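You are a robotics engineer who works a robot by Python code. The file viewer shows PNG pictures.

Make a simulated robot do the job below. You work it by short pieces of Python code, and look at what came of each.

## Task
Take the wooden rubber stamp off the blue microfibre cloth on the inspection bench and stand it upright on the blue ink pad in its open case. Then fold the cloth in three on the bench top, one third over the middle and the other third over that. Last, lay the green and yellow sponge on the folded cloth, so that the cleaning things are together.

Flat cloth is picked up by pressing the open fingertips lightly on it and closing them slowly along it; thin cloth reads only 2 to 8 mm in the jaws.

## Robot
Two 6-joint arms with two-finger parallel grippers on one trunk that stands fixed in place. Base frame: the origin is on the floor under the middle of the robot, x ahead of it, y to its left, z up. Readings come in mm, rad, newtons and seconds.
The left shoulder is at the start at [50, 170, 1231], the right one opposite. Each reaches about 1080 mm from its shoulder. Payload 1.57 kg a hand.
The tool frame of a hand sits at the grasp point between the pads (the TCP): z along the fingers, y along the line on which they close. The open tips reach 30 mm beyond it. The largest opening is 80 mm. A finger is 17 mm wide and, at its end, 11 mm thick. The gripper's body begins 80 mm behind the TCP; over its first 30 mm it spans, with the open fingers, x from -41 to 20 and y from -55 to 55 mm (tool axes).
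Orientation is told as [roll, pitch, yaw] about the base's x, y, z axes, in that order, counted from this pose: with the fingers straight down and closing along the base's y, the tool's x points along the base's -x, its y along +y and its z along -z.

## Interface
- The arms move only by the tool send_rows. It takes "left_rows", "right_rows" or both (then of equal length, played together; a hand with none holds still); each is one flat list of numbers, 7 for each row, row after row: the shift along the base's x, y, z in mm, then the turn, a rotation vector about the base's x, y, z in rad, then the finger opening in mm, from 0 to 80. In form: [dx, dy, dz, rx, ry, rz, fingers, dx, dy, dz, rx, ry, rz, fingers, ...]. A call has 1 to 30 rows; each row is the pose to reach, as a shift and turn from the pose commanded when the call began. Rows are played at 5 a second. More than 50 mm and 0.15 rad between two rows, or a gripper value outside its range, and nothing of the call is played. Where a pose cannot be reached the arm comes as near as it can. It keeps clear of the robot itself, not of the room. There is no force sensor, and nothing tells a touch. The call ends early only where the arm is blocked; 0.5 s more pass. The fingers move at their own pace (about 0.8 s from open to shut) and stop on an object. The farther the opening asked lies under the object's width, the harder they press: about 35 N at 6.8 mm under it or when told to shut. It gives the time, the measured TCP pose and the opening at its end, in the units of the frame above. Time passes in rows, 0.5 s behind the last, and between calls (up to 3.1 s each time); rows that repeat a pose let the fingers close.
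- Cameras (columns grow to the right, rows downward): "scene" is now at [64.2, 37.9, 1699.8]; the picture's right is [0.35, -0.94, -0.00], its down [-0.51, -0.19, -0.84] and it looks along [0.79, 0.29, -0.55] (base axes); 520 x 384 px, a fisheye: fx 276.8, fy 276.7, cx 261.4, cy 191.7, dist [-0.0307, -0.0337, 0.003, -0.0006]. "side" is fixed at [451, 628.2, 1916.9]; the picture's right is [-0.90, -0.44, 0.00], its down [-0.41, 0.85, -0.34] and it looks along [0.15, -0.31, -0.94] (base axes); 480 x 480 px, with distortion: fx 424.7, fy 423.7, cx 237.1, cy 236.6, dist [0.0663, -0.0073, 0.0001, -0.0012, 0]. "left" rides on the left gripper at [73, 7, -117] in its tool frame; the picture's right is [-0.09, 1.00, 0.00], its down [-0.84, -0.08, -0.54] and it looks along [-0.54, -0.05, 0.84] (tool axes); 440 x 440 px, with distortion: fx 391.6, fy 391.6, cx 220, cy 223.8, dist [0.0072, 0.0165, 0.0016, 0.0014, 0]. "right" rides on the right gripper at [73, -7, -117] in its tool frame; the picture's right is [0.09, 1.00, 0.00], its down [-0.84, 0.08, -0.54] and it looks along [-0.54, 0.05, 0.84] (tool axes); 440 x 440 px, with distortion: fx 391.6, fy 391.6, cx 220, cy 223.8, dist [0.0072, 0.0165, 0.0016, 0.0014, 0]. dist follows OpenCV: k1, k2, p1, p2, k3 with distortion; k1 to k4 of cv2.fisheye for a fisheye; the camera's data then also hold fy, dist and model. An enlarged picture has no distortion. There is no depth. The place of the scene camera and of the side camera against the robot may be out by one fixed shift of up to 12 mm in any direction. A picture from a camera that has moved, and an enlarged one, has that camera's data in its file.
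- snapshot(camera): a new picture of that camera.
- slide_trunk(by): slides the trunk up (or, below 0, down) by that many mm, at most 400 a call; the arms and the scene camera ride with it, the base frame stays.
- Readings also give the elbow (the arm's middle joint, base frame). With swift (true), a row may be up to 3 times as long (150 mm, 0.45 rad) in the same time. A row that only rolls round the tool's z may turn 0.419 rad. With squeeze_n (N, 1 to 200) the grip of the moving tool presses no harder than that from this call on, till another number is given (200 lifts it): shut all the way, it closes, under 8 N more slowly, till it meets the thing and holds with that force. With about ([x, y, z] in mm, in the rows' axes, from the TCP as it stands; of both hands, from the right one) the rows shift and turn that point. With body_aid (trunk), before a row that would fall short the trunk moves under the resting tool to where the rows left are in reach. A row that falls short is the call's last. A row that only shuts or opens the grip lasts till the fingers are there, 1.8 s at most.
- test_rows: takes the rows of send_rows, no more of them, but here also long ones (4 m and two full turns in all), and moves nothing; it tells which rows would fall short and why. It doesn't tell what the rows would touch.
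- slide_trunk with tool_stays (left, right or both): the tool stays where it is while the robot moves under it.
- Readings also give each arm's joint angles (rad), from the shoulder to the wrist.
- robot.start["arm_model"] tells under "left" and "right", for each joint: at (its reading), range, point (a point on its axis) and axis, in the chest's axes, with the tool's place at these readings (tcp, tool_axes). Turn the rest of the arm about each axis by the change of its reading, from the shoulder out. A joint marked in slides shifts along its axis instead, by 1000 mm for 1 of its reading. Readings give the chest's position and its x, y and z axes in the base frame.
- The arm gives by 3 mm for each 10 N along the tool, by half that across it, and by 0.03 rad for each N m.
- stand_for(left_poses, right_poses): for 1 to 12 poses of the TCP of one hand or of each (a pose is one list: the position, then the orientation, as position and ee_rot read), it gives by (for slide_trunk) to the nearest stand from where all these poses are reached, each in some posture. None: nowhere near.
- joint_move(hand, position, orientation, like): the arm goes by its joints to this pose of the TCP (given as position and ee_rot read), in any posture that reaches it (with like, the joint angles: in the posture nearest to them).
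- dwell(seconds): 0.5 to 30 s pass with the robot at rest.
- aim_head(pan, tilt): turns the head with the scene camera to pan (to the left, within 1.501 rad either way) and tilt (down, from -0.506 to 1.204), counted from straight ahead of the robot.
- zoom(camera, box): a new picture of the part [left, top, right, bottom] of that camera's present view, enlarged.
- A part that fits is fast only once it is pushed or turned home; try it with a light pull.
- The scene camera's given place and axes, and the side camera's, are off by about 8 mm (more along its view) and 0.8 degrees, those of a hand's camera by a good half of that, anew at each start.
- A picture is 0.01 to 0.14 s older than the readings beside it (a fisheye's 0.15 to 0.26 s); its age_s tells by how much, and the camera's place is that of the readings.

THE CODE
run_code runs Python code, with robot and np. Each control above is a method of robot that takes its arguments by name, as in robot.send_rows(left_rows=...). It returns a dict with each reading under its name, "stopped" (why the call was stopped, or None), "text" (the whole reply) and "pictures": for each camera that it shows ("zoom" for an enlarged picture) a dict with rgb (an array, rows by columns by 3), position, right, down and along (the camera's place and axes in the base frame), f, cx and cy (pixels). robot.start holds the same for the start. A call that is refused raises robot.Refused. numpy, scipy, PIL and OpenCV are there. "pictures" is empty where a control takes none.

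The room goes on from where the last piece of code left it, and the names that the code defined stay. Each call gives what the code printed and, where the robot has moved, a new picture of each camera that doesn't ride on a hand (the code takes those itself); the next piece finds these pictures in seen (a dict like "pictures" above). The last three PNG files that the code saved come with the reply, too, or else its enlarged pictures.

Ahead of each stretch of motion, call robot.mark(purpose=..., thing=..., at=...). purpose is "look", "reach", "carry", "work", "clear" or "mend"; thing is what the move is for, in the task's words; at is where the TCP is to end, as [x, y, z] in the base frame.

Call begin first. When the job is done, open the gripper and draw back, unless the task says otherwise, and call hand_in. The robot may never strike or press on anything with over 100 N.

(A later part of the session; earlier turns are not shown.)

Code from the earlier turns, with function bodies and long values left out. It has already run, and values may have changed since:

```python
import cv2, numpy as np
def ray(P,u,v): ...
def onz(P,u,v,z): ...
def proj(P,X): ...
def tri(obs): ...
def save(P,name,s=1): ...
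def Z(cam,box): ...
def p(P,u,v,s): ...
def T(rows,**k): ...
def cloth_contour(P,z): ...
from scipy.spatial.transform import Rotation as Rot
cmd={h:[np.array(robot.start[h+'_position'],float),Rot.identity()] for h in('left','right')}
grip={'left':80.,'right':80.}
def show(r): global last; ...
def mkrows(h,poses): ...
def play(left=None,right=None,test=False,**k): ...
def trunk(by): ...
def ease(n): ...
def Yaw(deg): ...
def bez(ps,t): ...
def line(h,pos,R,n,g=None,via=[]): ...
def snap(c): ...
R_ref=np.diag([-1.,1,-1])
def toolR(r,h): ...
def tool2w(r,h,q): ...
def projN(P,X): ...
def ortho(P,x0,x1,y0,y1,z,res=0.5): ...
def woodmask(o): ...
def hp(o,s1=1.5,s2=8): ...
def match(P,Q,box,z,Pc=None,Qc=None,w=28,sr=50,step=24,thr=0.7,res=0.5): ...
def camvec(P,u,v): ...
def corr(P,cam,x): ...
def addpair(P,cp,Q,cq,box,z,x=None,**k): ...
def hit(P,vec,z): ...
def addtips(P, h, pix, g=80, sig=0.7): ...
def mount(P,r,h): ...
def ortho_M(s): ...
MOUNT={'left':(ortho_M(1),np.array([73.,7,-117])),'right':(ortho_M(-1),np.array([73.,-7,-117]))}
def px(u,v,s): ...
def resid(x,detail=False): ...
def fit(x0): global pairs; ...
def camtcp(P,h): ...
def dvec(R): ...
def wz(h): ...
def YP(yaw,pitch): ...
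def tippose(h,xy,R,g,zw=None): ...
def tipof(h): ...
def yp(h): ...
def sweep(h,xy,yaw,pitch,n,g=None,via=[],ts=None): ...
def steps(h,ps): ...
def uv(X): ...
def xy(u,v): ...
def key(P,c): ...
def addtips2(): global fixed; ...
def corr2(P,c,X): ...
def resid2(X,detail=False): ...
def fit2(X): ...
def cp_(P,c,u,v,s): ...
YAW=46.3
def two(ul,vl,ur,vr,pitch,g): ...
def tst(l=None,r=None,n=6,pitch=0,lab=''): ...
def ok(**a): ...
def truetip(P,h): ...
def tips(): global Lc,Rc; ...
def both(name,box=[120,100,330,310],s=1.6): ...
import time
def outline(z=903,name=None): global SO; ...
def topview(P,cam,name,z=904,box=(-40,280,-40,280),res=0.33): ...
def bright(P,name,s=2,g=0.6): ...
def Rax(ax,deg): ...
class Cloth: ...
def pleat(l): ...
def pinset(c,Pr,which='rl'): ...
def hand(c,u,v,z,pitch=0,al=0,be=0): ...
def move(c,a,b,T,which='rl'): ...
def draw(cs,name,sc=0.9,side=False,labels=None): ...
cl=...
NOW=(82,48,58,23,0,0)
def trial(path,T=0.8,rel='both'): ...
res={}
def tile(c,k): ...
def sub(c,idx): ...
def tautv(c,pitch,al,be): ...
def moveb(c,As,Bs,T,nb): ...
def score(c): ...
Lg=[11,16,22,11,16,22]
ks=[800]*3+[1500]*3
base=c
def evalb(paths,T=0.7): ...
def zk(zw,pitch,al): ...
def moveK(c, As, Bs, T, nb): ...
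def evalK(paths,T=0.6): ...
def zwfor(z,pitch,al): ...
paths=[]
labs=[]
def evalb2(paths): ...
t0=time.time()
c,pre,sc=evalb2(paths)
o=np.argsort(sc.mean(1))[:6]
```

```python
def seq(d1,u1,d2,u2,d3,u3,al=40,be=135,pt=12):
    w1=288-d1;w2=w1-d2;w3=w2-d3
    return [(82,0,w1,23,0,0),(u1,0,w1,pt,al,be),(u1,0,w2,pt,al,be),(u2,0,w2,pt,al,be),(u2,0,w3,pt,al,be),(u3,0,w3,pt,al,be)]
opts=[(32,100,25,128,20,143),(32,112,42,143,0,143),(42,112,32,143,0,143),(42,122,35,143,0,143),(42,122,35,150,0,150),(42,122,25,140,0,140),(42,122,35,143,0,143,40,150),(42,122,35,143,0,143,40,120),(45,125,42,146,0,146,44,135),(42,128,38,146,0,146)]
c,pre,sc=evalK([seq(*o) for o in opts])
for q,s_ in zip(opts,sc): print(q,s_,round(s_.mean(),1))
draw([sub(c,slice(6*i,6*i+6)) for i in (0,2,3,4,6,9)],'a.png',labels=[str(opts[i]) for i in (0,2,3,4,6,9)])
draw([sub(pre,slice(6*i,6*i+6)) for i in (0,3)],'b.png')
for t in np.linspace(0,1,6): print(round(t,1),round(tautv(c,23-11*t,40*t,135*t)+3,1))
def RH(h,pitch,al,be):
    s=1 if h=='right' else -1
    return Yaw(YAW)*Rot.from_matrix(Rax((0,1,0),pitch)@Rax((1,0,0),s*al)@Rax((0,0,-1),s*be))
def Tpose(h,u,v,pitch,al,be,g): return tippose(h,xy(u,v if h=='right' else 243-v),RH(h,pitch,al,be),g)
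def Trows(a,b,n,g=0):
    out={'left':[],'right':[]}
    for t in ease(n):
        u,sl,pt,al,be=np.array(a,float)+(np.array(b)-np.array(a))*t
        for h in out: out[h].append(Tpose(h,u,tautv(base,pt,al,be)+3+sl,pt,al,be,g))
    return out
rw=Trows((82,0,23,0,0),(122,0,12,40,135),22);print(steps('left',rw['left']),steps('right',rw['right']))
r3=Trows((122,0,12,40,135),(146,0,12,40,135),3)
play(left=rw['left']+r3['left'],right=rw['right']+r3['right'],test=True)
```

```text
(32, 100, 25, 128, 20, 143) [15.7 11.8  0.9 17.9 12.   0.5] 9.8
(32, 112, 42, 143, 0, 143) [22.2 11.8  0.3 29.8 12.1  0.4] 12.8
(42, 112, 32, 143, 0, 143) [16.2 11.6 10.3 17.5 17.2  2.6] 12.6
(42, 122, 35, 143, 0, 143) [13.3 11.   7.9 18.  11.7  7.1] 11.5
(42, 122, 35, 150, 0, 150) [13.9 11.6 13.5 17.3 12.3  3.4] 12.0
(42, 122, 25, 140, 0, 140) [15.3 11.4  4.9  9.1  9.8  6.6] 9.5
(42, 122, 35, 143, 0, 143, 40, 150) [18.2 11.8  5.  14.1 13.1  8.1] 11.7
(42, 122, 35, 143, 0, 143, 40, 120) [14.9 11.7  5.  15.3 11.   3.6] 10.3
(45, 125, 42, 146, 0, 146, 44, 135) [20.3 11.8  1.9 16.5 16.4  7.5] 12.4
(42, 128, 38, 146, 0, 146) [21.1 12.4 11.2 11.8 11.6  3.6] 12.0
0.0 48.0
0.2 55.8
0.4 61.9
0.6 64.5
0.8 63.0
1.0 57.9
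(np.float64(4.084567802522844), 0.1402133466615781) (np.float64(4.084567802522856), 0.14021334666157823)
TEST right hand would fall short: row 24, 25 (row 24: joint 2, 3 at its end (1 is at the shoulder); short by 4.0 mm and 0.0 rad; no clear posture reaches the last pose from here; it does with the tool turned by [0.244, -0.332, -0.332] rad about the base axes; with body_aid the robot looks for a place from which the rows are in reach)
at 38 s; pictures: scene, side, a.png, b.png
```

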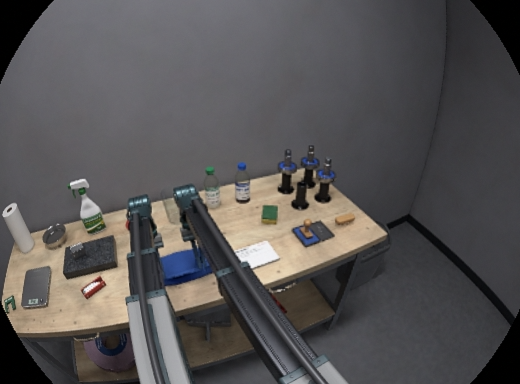

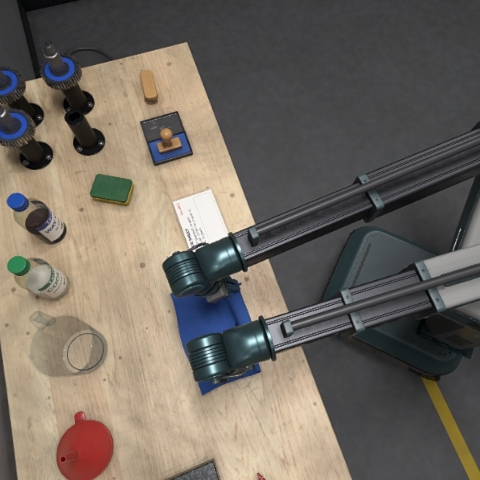

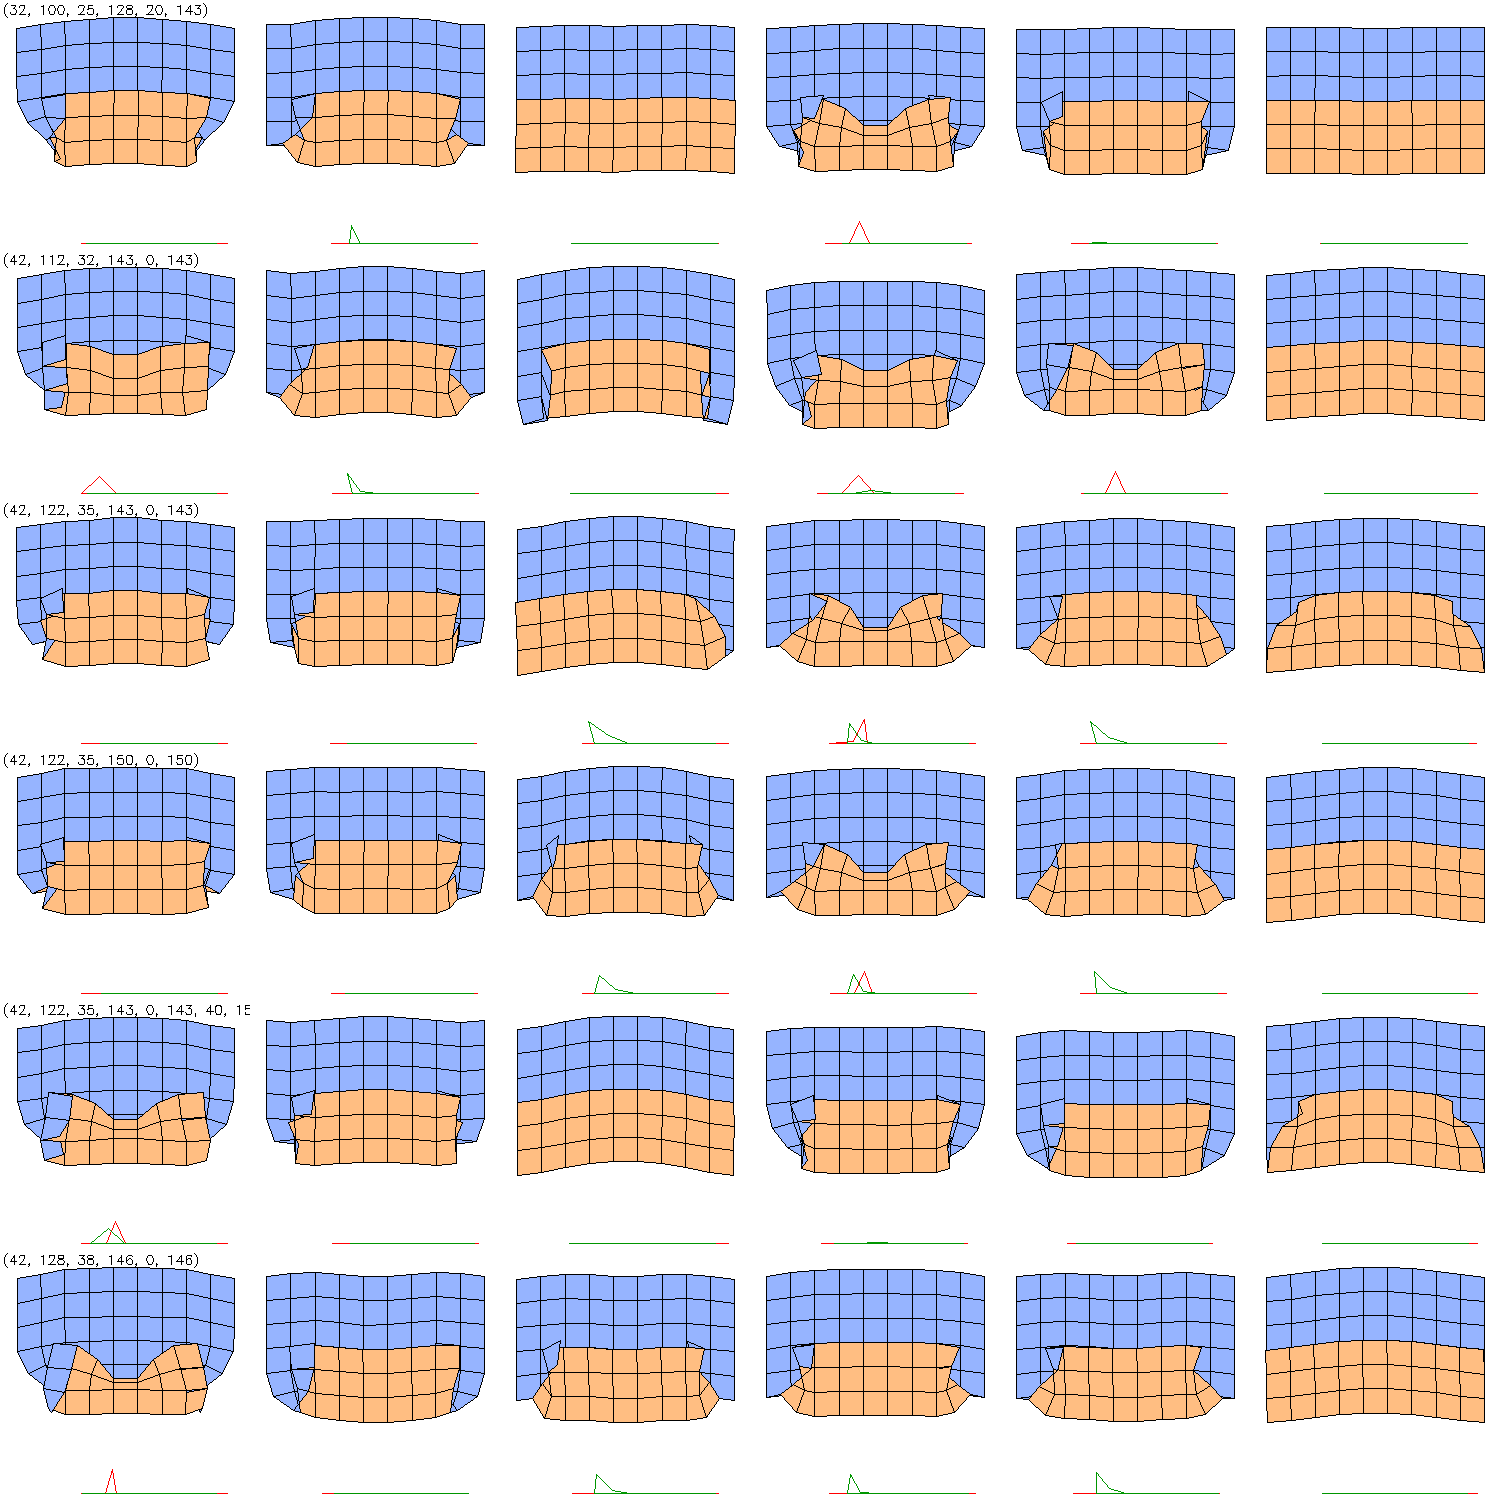

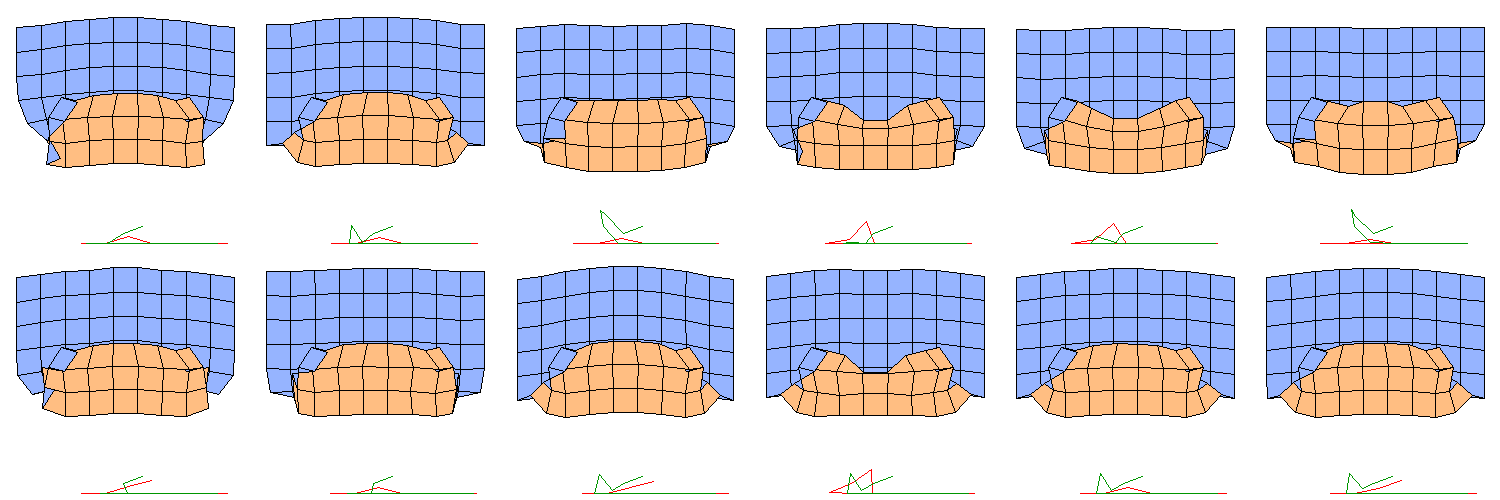

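```python
def seq2(u1,al1,be,d1,u2,al2,d2,u3,d3,u4,pt=6):
    w1=288-d1;w2=w1-d2;w3=w2-d3
    return [(82+(u1-82)*.4,0,288,14,al1*0.8,be*0.35),(u1,0,288,pt,al1,be),(u1,0,w1,pt,al1,be),(u2,0,w1,pt,al2,be),(u2,0,w2,pt,al2,be),(u3,0,w2,pt,al2,be),(u3,0,w3,pt,al2,be),(u4,0,w3,pt,al2,be)]
opts=[(100,28,160,25,130,28,20,146,0,146),(110,28,160,30,140,28,0,140,0,140),(110,28,160,42,146,28,0,146,0,146),
(100,28,160,25,120,36,22,146,0,146),(100,28,160,28,120,38,30,146,0,146),(100,28,140,28,120,38,30,146,0,146),
(100,28,160,28,112,40,25,132,20,147),(105,30,160,32,122,42,36,146,0,146),(105,30,165,32,125,42,28,142,0,142),(105,30,150,32,125,42,28,142,0,142),
(100,32,160,35,115,46,30,135,18,147),(100,32,145,35,115,46,30,135,18,147)]
ps=[seq2(*o) for o in opts]
c,pre,sc=evalK(ps,T=0.55)
for q,s_,pp in zip(opts,sc,ps): print(q,[int(zk(w[2],w[3],w[4])) for w in pp],s_,round(s_.mean(),1))
o=np.argsort(sc.mean(1))[:6]
draw([sub(c,slice(6*i,6*i+6)) for i in o],'a.png',labels=[str(opts[i]) for i in o])
```

```text
(100, 28, 160, 25, 130, 28, 20, 146, 0, 146) [63, 68, 43, 43, 23, 23, 23, 23] [14.6 16.8  4.3 14.3 13.4 11.9] 12.6
(110, 28, 160, 30, 140, 28, 0, 140, 0, 140) [63, 68, 38, 38, 38, 38, 38, 38] [14.  11.4  4.3 10.   9.5  2.8] 8.7
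(110, 28, 160, 42, 146, 28, 0, 146, 0, 146) [63, 68, 26, 26, 26, 26, 26, 26] [13.9  7.3 13.5 23.9 18.   4.7] 13.6
(100, 28, 160, 25, 120, 36, 22, 146, 0, 146) [63, 68, 43, 61, 39, 39, 39, 39] [13.8 12.   4.5 26.9  9.4  3. ] 11.6
(100, 28, 160, 28, 120, 38, 30, 146, 0, 146) [63, 68, 40, 64, 34, 34, 34, 34] [17.6 11.9  4.4 26.4  9.3  2.9] 12.1
(100, 28, 140, 28, 120, 38, 30, 146, 0, 146) [63, 68, 40, 64, 34, 34, 34, 34] [13.5 11.5  3.3  9.9  9.   2.5] 8.3
(100, 28, 160, 28, 112, 40, 25, 132, 20, 147) [63, 68, 40, 69, 44, 44, 24, 24] [14.2 10.4  0.7  9.1  0.8  0.2] 5.9
(105, 30, 160, 32, 122, 42, 36, 146, 0, 146) [66, 72, 40, 71, 35, 35, 35, 35] [14.5 11.7  4.4 25.7 27.1  2.9] 14.4
(105, 30, 165, 32, 125, 42, 28, 142, 0, 142) [66, 72, 40, 71, 43, 43, 43, 43] [11.  17.9  4.4 33.6 27.2  2.9] 16.1
(105, 30, 150, 32, 125, 42, 28, 142, 0, 142) [66, 72, 40, 71, 43, 43, 43, 43] [17.3  9.8  4.5 26.7 30.1  3. ] 15.2
(100, 32, 160, 35, 115, 46, 30, 135, 18, 147) [69, 77, 42, 80, 50, 50, 32, 32] [11.  11.2  4.3 10.1  9.5  3.4] 8.2
(100, 32, 145, 35, 115, 46, 30, 135, 18, 147) [69, 77, 42, 80, 50, 50, 32, 32] [11.1 10.8  4.3  9.9  9.5  2.9] 8.1
at 38 s; pictures: a.png
```

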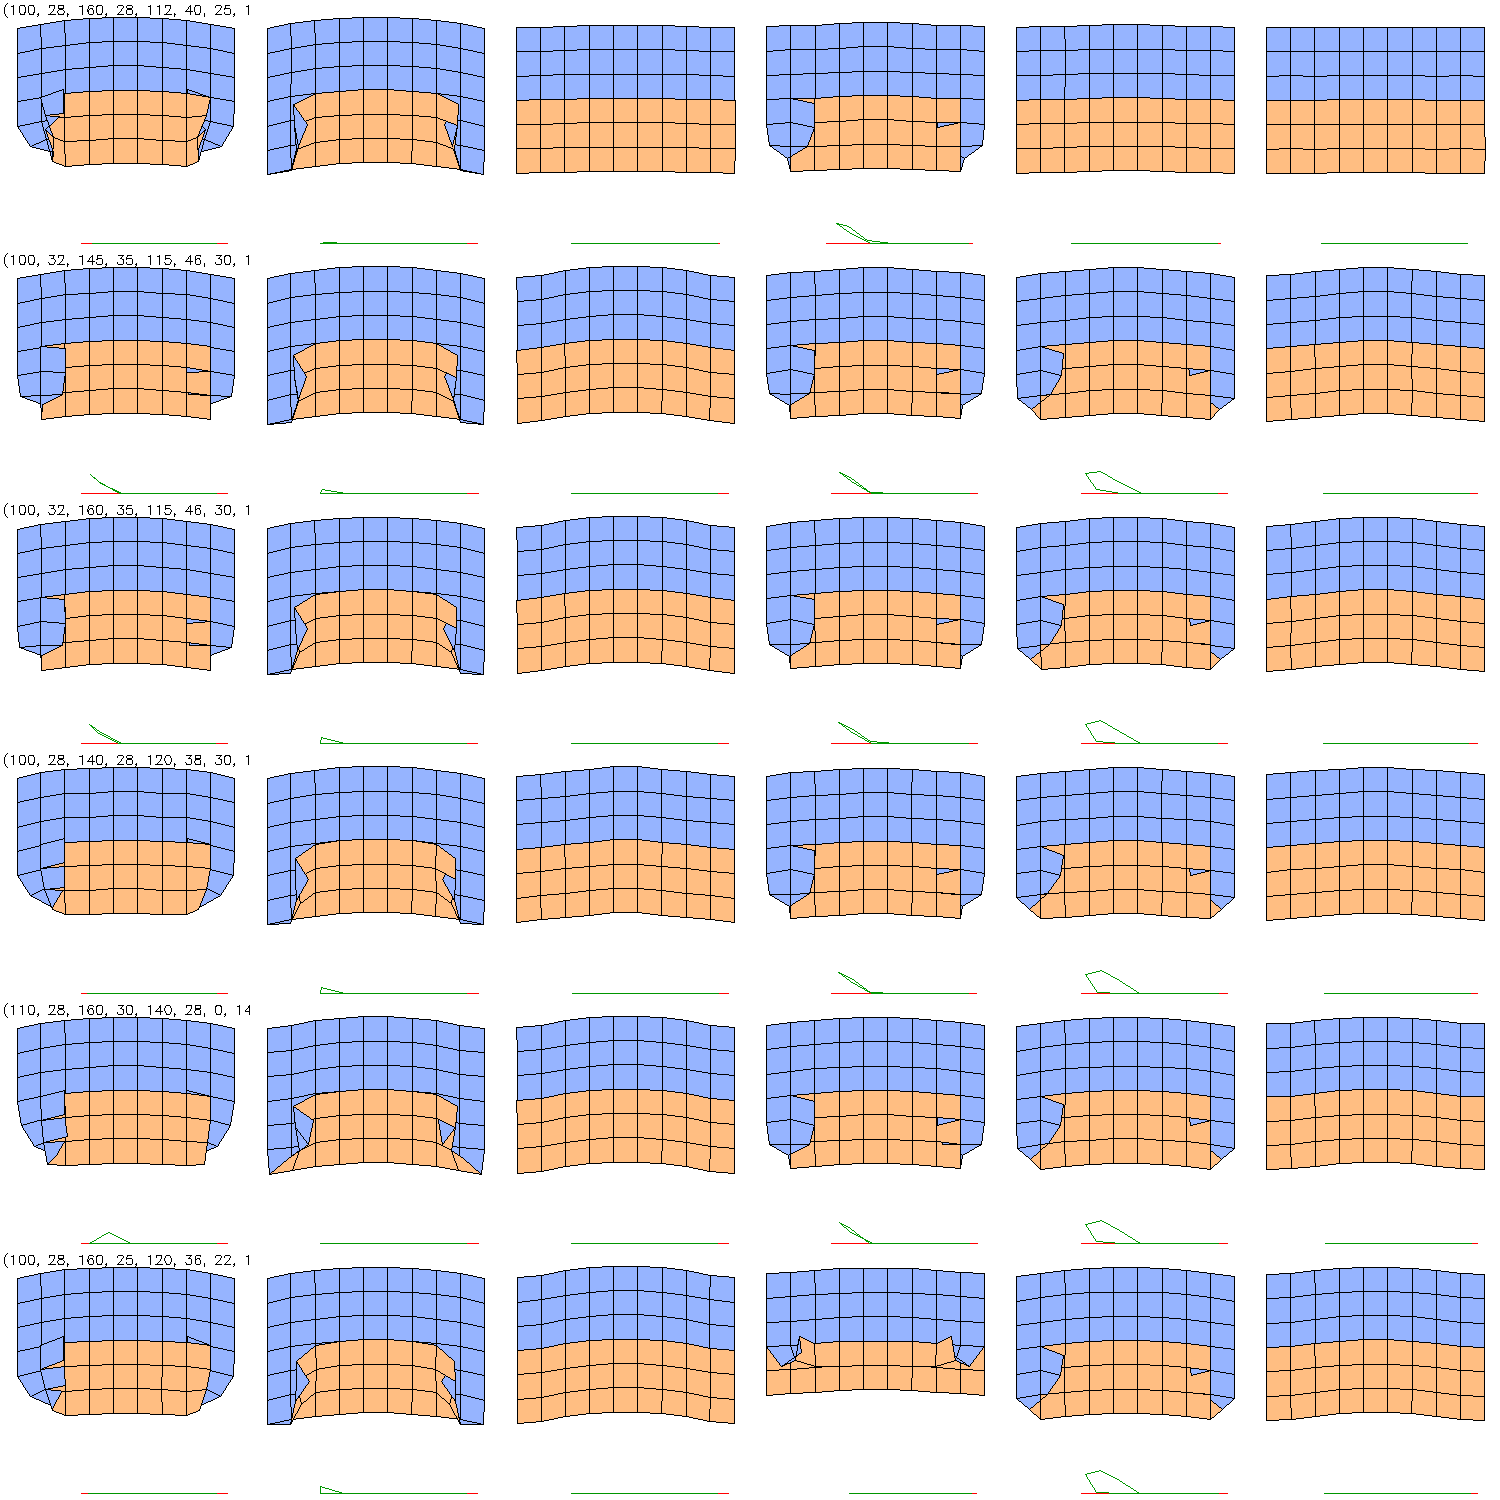

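```python
def Tpath(params,g=0):
    out={'left':[],'right':[]}
    for (u,sl,pt,al,be) in params:
        for h in out: out[h].append(Tpose(h,u,tautv(base,pt,al,be)+3+sl,pt,al,be,g))
    return out
def sm(t): t=np.clip(t,0,1);return 1-(1-t)**2
prm=[(82+21*t,2*sm(t*3),23-17*sm(t/0.8),28*sm(t/0.6),150*t) for t in ease(24)]
rw=Tpath(prm);print(steps('left',rw['left']),steps('right',rw['right']))
def campos(h,ps): return ps[0]+ps[1].as_matrix()@R_ref@MOUNT[h][1]
print('camera gap',[int(np.linalg.norm(campos('left',a)-campos('right',b))) for a,b in zip(rw['left'],rw['right'])])
print('tip z',[int((a[0]+30*dvec(a[1]))[2]) for a in rw['left']])
print('v',[int(uv(a[0]+30*dvec(a[1]))[1]) for a in rw['right']])
play(left=rw['left'],right=rw['right'],test=True)
r2=Tpath([(103+44*t,2,6,28+12*t,150) for t in ease(5)])
play(left=rw['left']+r2['left'],right=rw['right']+r2['right'],test=True)
```

```text
(np.float64(2.1518615233866574), 0.1347391765586387) (np.float64(2.151861523386692), 0.1347391765586388)
camera gap [160, 159, 158, 155, 152, 148, 144, 140, 136, 132, 128, 125, 122, 119, 119, 121, 126, 133, 141, 150, 160, 169, 178, 185]
tip z [957, 956, 955, 955, 955, 956, 958, 960, 963, 965, 967, 969, 969, 969, 969, 969, 969, 969, 969, 969, 969, 969, 969, 969]
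v [49, 50, 51, 53, 55, 57, 58, 60, 61, 63, 64, 65, 65, 66, 66, 66, 65, 65, 64, 63, 62, 61, 60, 60]
TEST every row is in reach
TEST every row is in reach
at 38 s; pictures: scene, side
```

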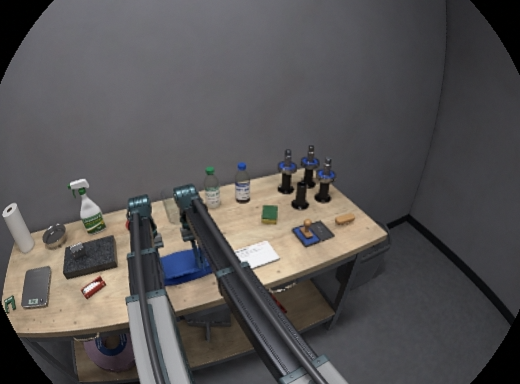

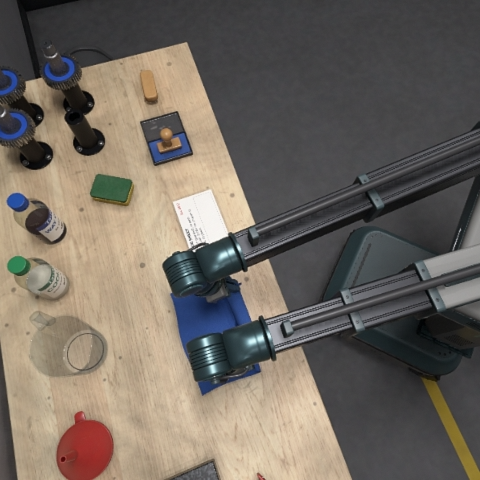

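```python
robot.mark(purpose='work',thing='blue microfibre cloth',at=[float(q) for q in rw['left'][-1][0]])
r=play(left=rw['left'],right=rw['right'])
def look():
    tips()
    both('a.png',[0,0,440,440],2)
    save(Z('scene',[130,215,250,325]),'b.png',2)
    global SO
    SO=Z('side',[130,230,330,430]);topview(SO,'side','c.png')
look()
```

```text
t 44.4 stopped None chest [1.6, 1.7, 1189.7]
  left [452.9, 552.7, 994.9] [0.483, 0.142, -2.794] grip 4.3 q [0.939, 0.0, 0.087, 0.091, 0.478, -1.723, 2.552] | cmd [453.4 551.8 995.8]
  right [558.1, 445.4, 993.8] [-0.481, 0.136, -1.859] grip 4.2 q [-0.752, 0.0, 0.211, 0.208, 0.483, -1.7, 2.611] | cmd [562.7 447.4 994.3]
left tip [104.3 182.6] 968.3 [-160.1    8.2   27.6]
right tip [100.   61.1] 968.6 [-106.6    7.7  -27.6]
at 45 s; pictures: scene, side, a.png, b.png, c.png
```

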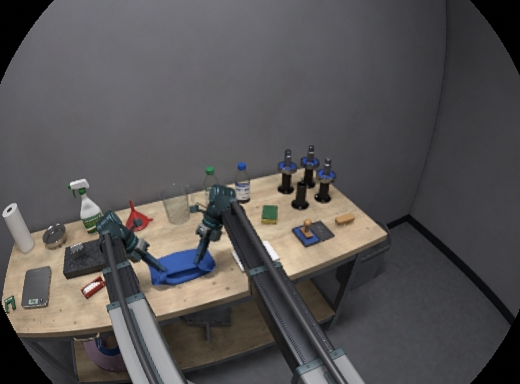

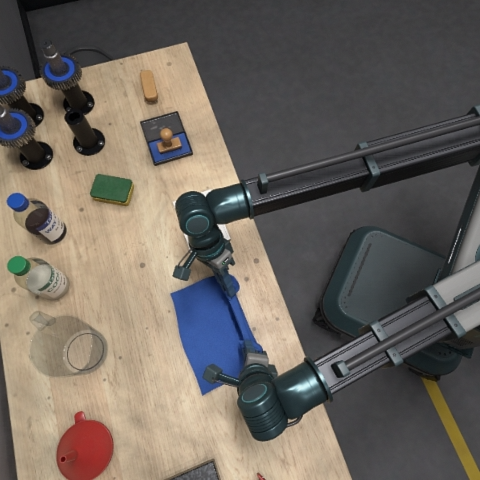

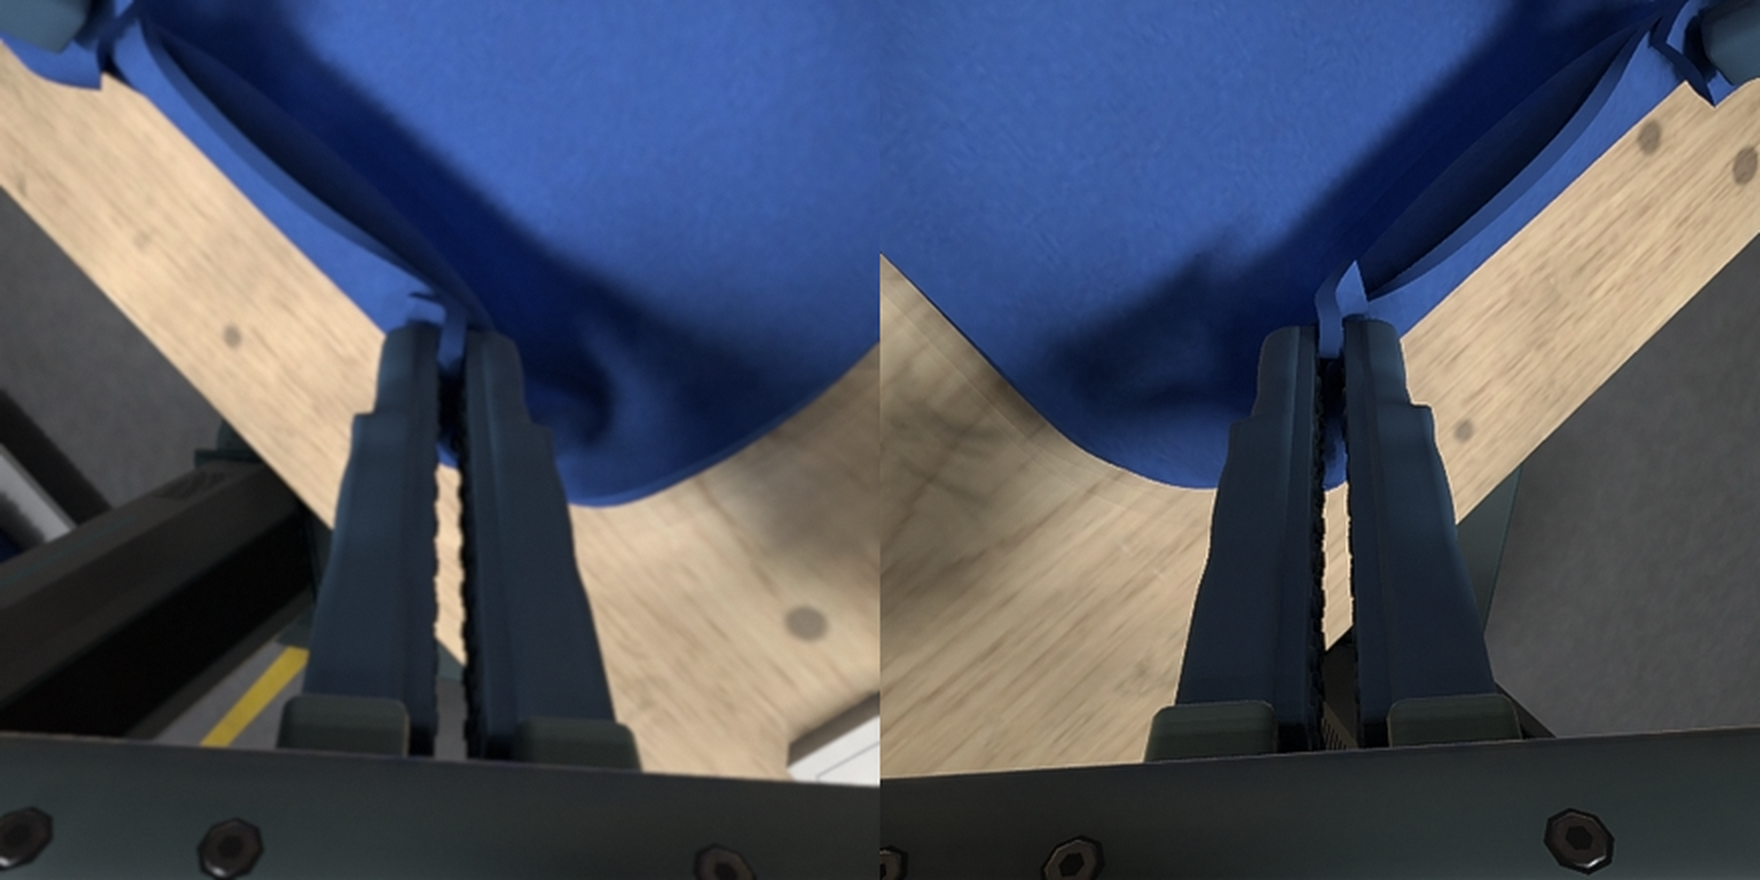

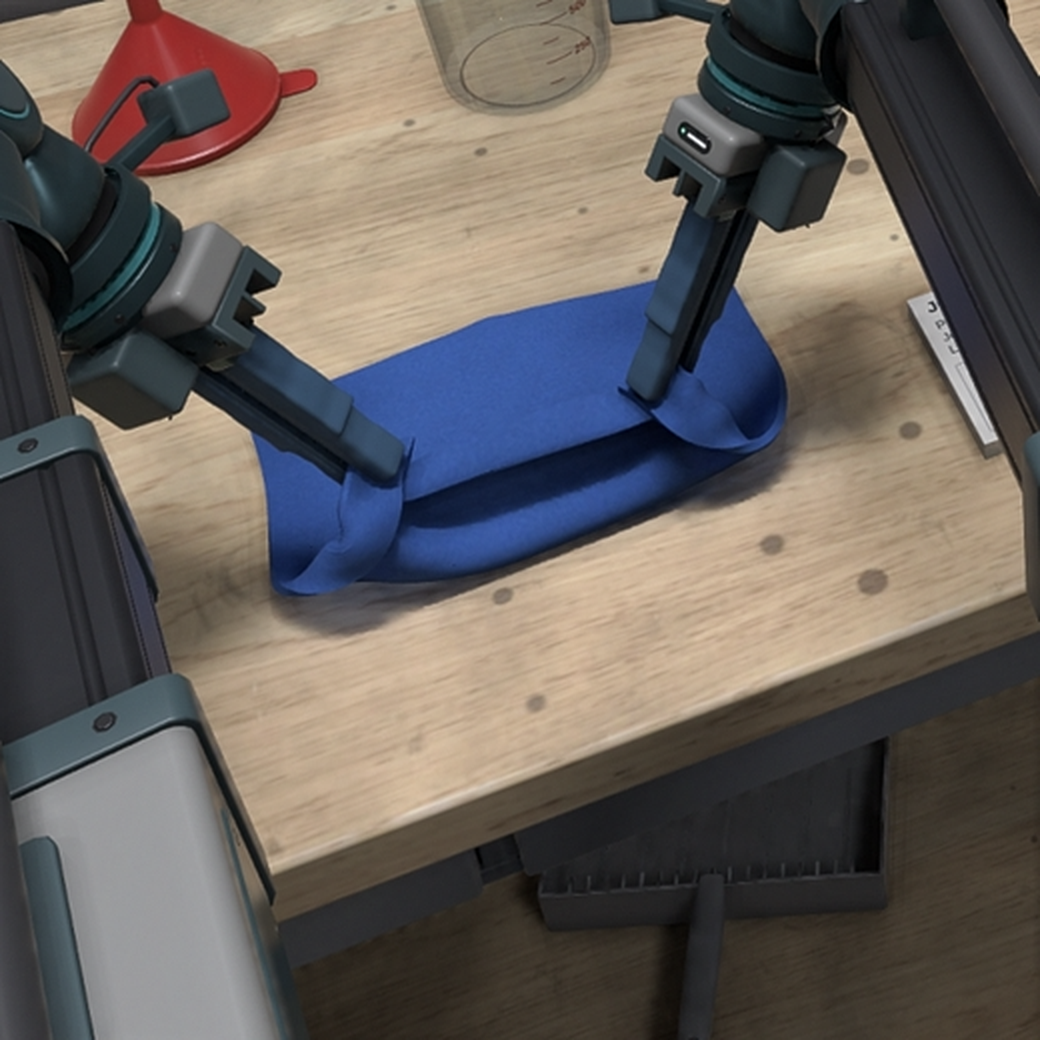

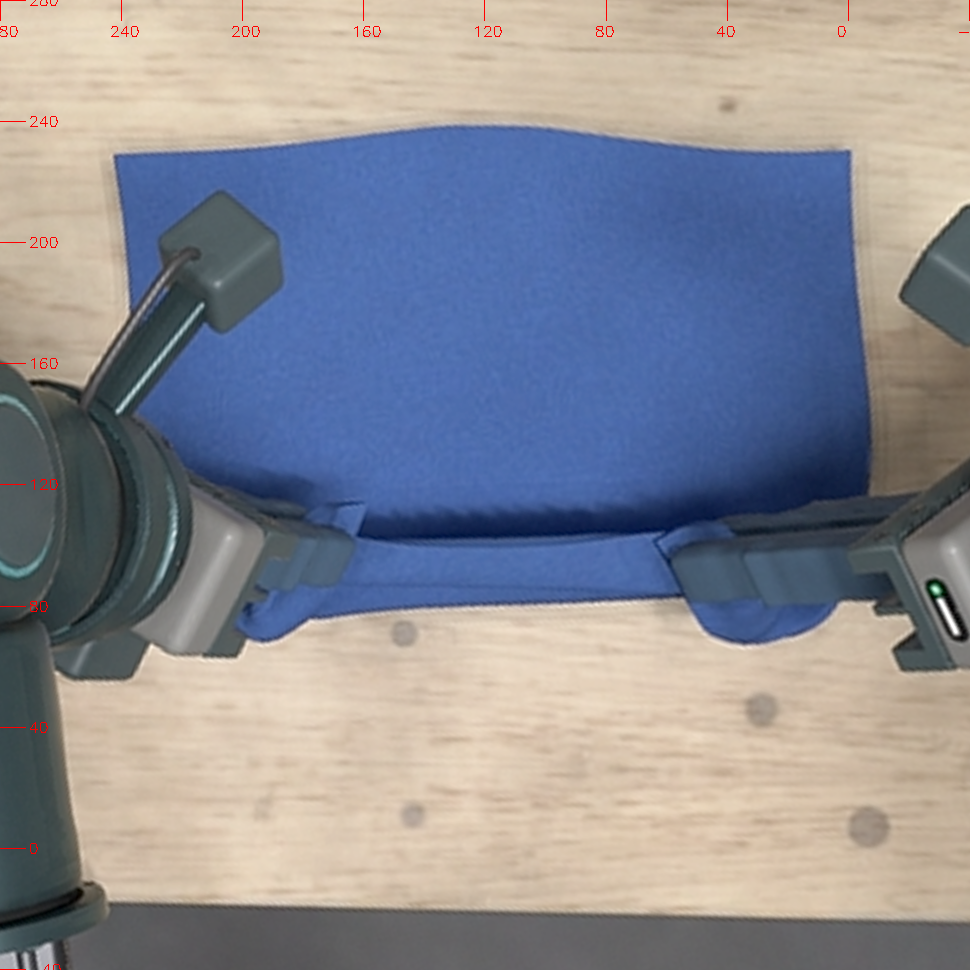

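```python
DU={'left':0,'right':3}
def Tpose(h,u,v,pitch,al,be,g): return tippose(h,xy(u+DU[h],v if h=='right' else 243-v),RH(h,pitch,al,be),g)
robot.mark(purpose='work',thing='blue microfibre cloth',at=[*xy(143,200),947])
trunk(-28)
rw=Tpath([(103+11*t,2-2*t,6,28+12*t,150+8*t) for t in ease(4)])
r=play(left=rw['left'],right=rw['right'])
trunk(-25)
rw=Tpath([(114+19*t,0,6,40,158) for t in ease(3)])
r=play(left=rw['left'],right=rw['right'])
look()
```

```text
t 45.6 stopped None chest [1.4, 1.1, 1162.5]
  left [453.7, 551.8, 967.0] [0.48, 0.144, -2.795] grip 4.3 q [0.939, 0.0, 0.087, 0.091, 0.48, -1.723, 2.552] | cmd [453.4 551.8 967.8]
  right [560.2, 446.9, 968.0] [-0.479, 0.136, -1.86] grip 4.2 q [-0.752, 0.0, 0.211, 0.208, 0.482, -1.698, 2.611] | cmd [562.7 447.4 966.3]
t 47.5 stopped None chest [1.5, 1.2, 1162.4]
  left [452.4, 567.4, 991.9] [0.69, 0.142, -2.627] grip 4.3 q [1.019, 0.0, 0.096, 0.099, 0.674, -1.784, 2.662] | cmd [452.3 567.6 993.4]
  right [576.4, 448.7, 992.5] [-0.693, 0.133, -2.031] grip 4.2 q [-0.695, 0.0, 0.22, 0.216, 0.688, -1.737, 2.735] | cmd [580.5 449.2 991.9]
t 48.5 stopped None chest [0.4, 1.5, 1137.4]
  left [452.6, 568.0, 968.1] [0.69, 0.142, -2.627] grip 4.3 q [1.018, 0.0, 0.096, 0.099, 0.674, -1.784, 2.662] | cmd [452.3 567.6 968.4]
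  right [577.7, 449.3, 967.8] [-0.693, 0.133, -2.031] grip 4.2 q [-0.693, 0.0, 0.22, 0.216, 0.688, -1.737, 2.733] | cmd [580.5 449.2 966.9]
t 49.6 stopped None chest [0.5, 1.6, 1137.5]
  left [467.4, 581.8, 967.1] [0.691, 0.142, -2.627] grip 4.3 q [1.011, 0.0, 0.106, 0.108, 0.675, -1.78, 2.667] | cmd [465.5 581.3 968.4]
  right [590.2, 462.7, 967.5] [-0.693, 0.133, -2.031] grip 4.2 q [-0.696, 0.0, 0.229, 0.225, 0.688, -1.733, 2.737] | cmd [593.6 462.9 966.9]
left tip [135.7 188.8] 946.5 [-150.6    8.1   39.7]
right tip [133.4  54.5] 944.7 [-116.3    7.6  -39.7]
at 50 s; pictures: scene, side, a.png, b.png, c.png
```

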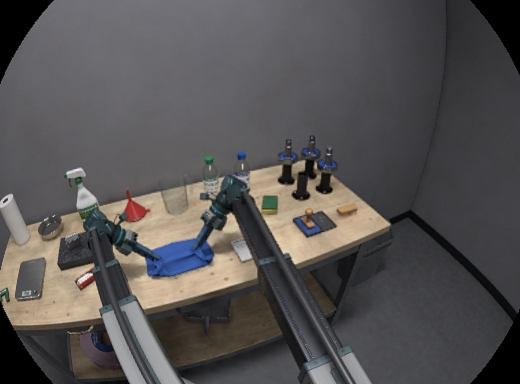

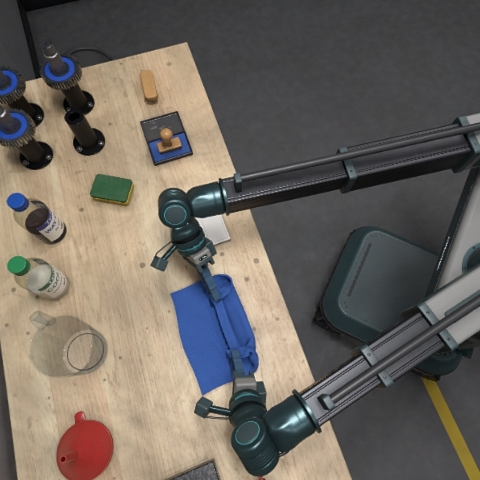

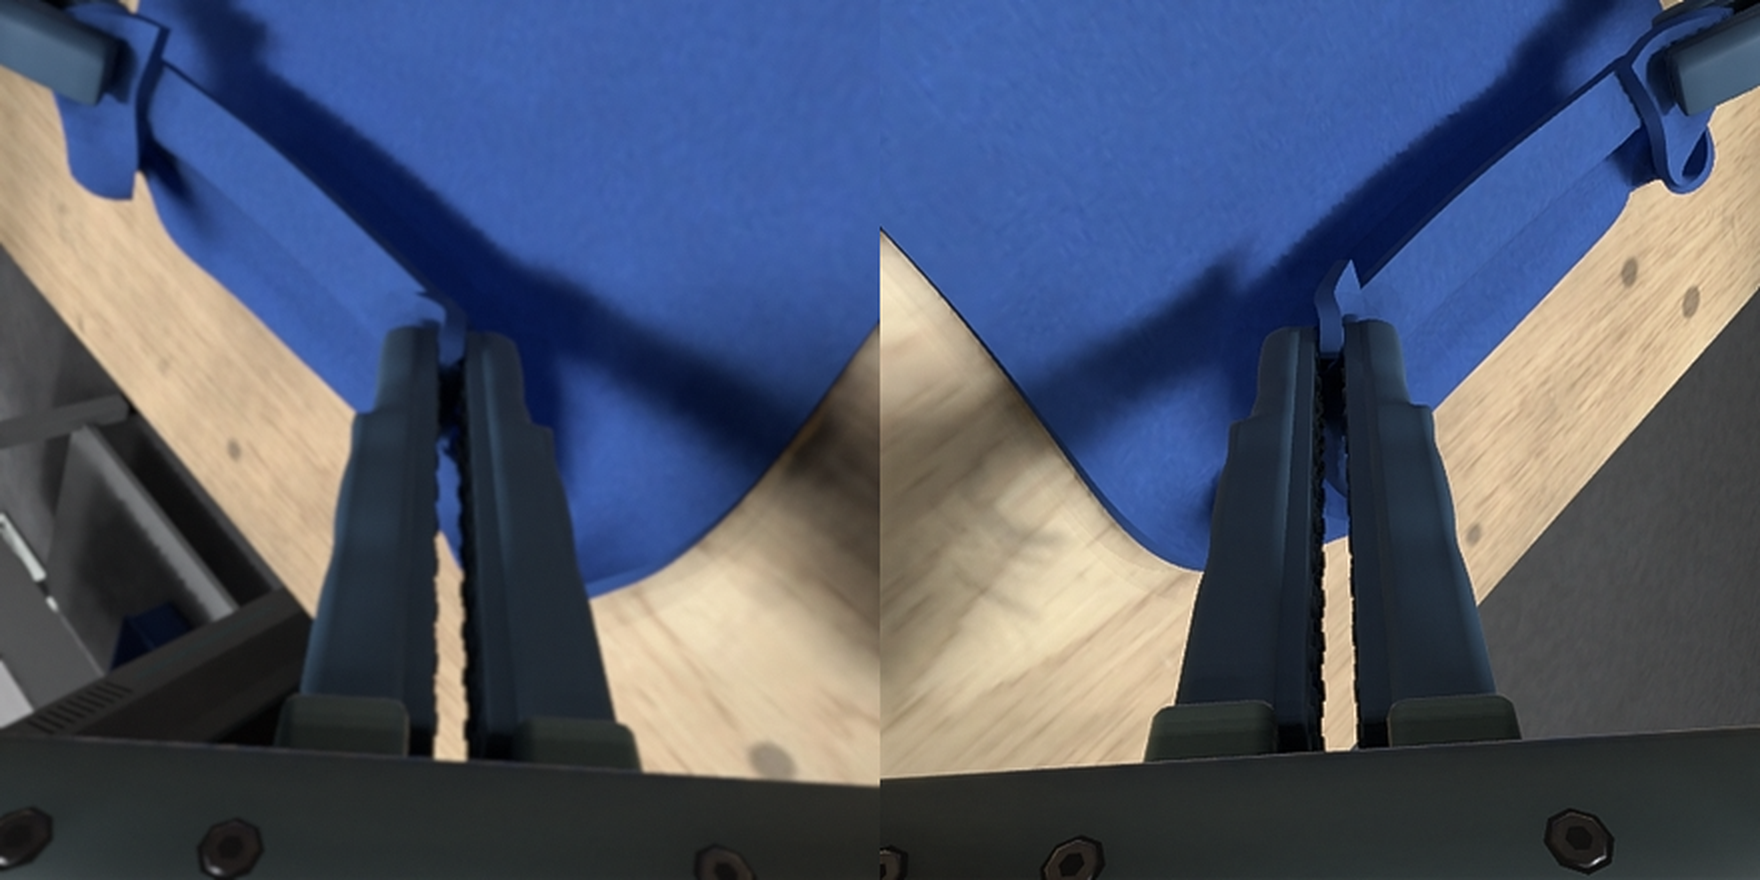

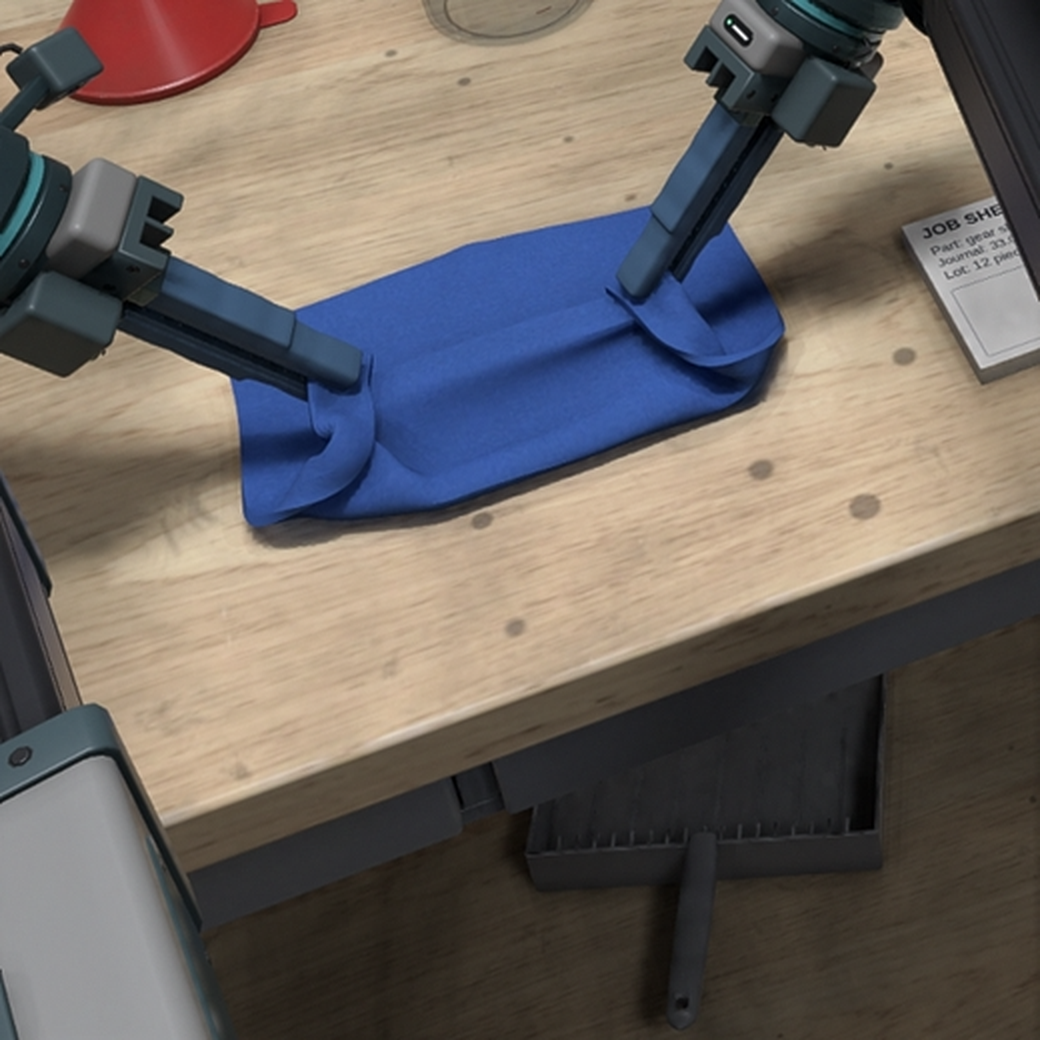

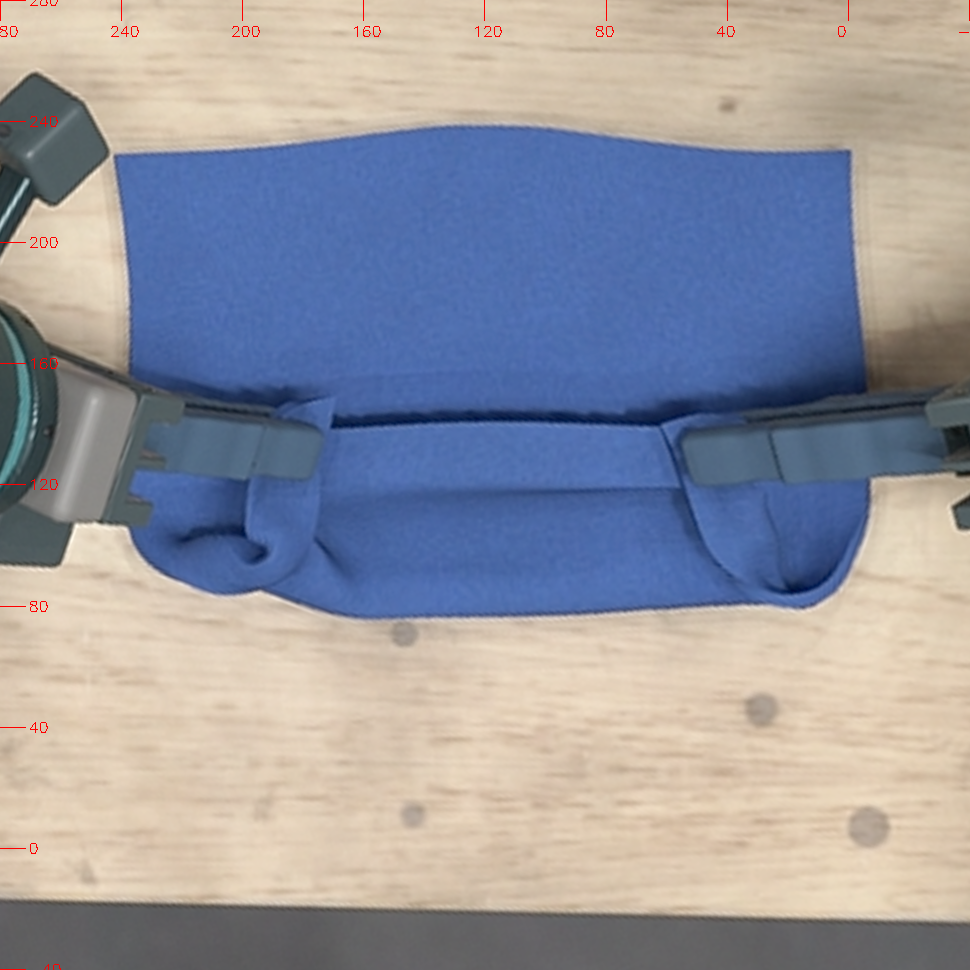

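```python
Lg=[13,16,19,22,26,32]*2;ks=[800]*6+[1400]*6
c=Cloth(10,Lg,ks,mu=0.7)
P0=c.X[0,[0,0,0,1,1,1],[0,1,2,0,1,2]].copy();P1=hand(c,10,48,3)
c.run(0.8,cl)
move(c,(10,48,3,0,0,0),(10,48,39,0,0,0),0.7)
move(c,(10,48,39,0,0,0),NOW,1.2)
wp=[(82,0,288,23,0,0),(90,2,288,11,25,55),(103,2,288,6,28,150),(103,2,260,6,28,150),(114,0,260,6,40,158),(114,0,235,6,40,158),(134,0,235,6,40,158)]
for a,b in zip(wp,wp[1:]): moveK(c,[a],[b],0.8,c.B)
base2=c
draw([sub(c,slice(0,6)),sub(c,slice(6,12))],'a.png')
cur=wp[-1]
def fin(paths,T=0.6):
    k=len(paths);c=tile(base2,k);a=[cur]*k
    for i in range(len(paths[0])):
        b=[q[i] for q in paths];moveK(c,a,b,T,base2.B);a=b
    c.run(0.8);return c,score(c).reshape(k,base2.B)
opts=[(0,134,40,158),(0,140,40,158),(10,142,40,158),(20,147,40,158),(28,149,40,158),(20,147,40,130),(20,140,47,130),(20,140,47,158),(20,147,40,110)]
c,sc=fin([[(134,0,235-d,6,40,158),(u,0,235-d,6,al,be)] for d,u,al,be in opts])
for q,s_ in zip(opts,sc): print(q,s_,round(s_.mean(),1))
```

```text
(0, 134, 40, 158) [15.6 23.1 10.7  4.5  4.5  4.8  3.   3.3  3.5  3.   3.3  3.2] 6.9
(0, 140, 40, 158) [14.4 12.1 13.1  4.8  4.6  5.1  9.7  3.3  3.8  3.5  3.4  3.4] 6.8
(10, 142, 40, 158) [13.5 15.9 13.1  4.7  4.6  5.2 10.5  9.6  3.9  3.8  3.4  3.6] 7.7
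(20, 147, 40, 158) [13.6 13.  13.3  4.7  4.6  5.   9.9  8.6  2.   1.1  3.3  3.3] 6.9
(28, 149, 40, 158) [12.8 14.  13.2  4.6  4.4  4.3  7.8  1.1  1.   0.8  2.8  2.7] 5.8
(20, 147, 40, 130) [16.7 16.7 13.2  4.7  4.8  4.7 12.4  8.7  2.2  1.1  3.4  2.7] 7.6
(20, 140, 47, 130) [14.7 18.8  5.   4.8  4.5  4.2 10.   9.1  2.7  1.2  3.3  2.8] 6.8
(20, 140, 47, 158) [13.7 14.9 13.2  4.8  4.7  5.   9.1  2.7  2.7  1.2  3.4  3.3] 6.6
(20, 147, 40, 110) [18.4 16.7 13.1  4.5  4.4  4.5 10.5  3.1  2.   1.   3.2  1.4] 6.9
at 50 s; pictures: a.png
```

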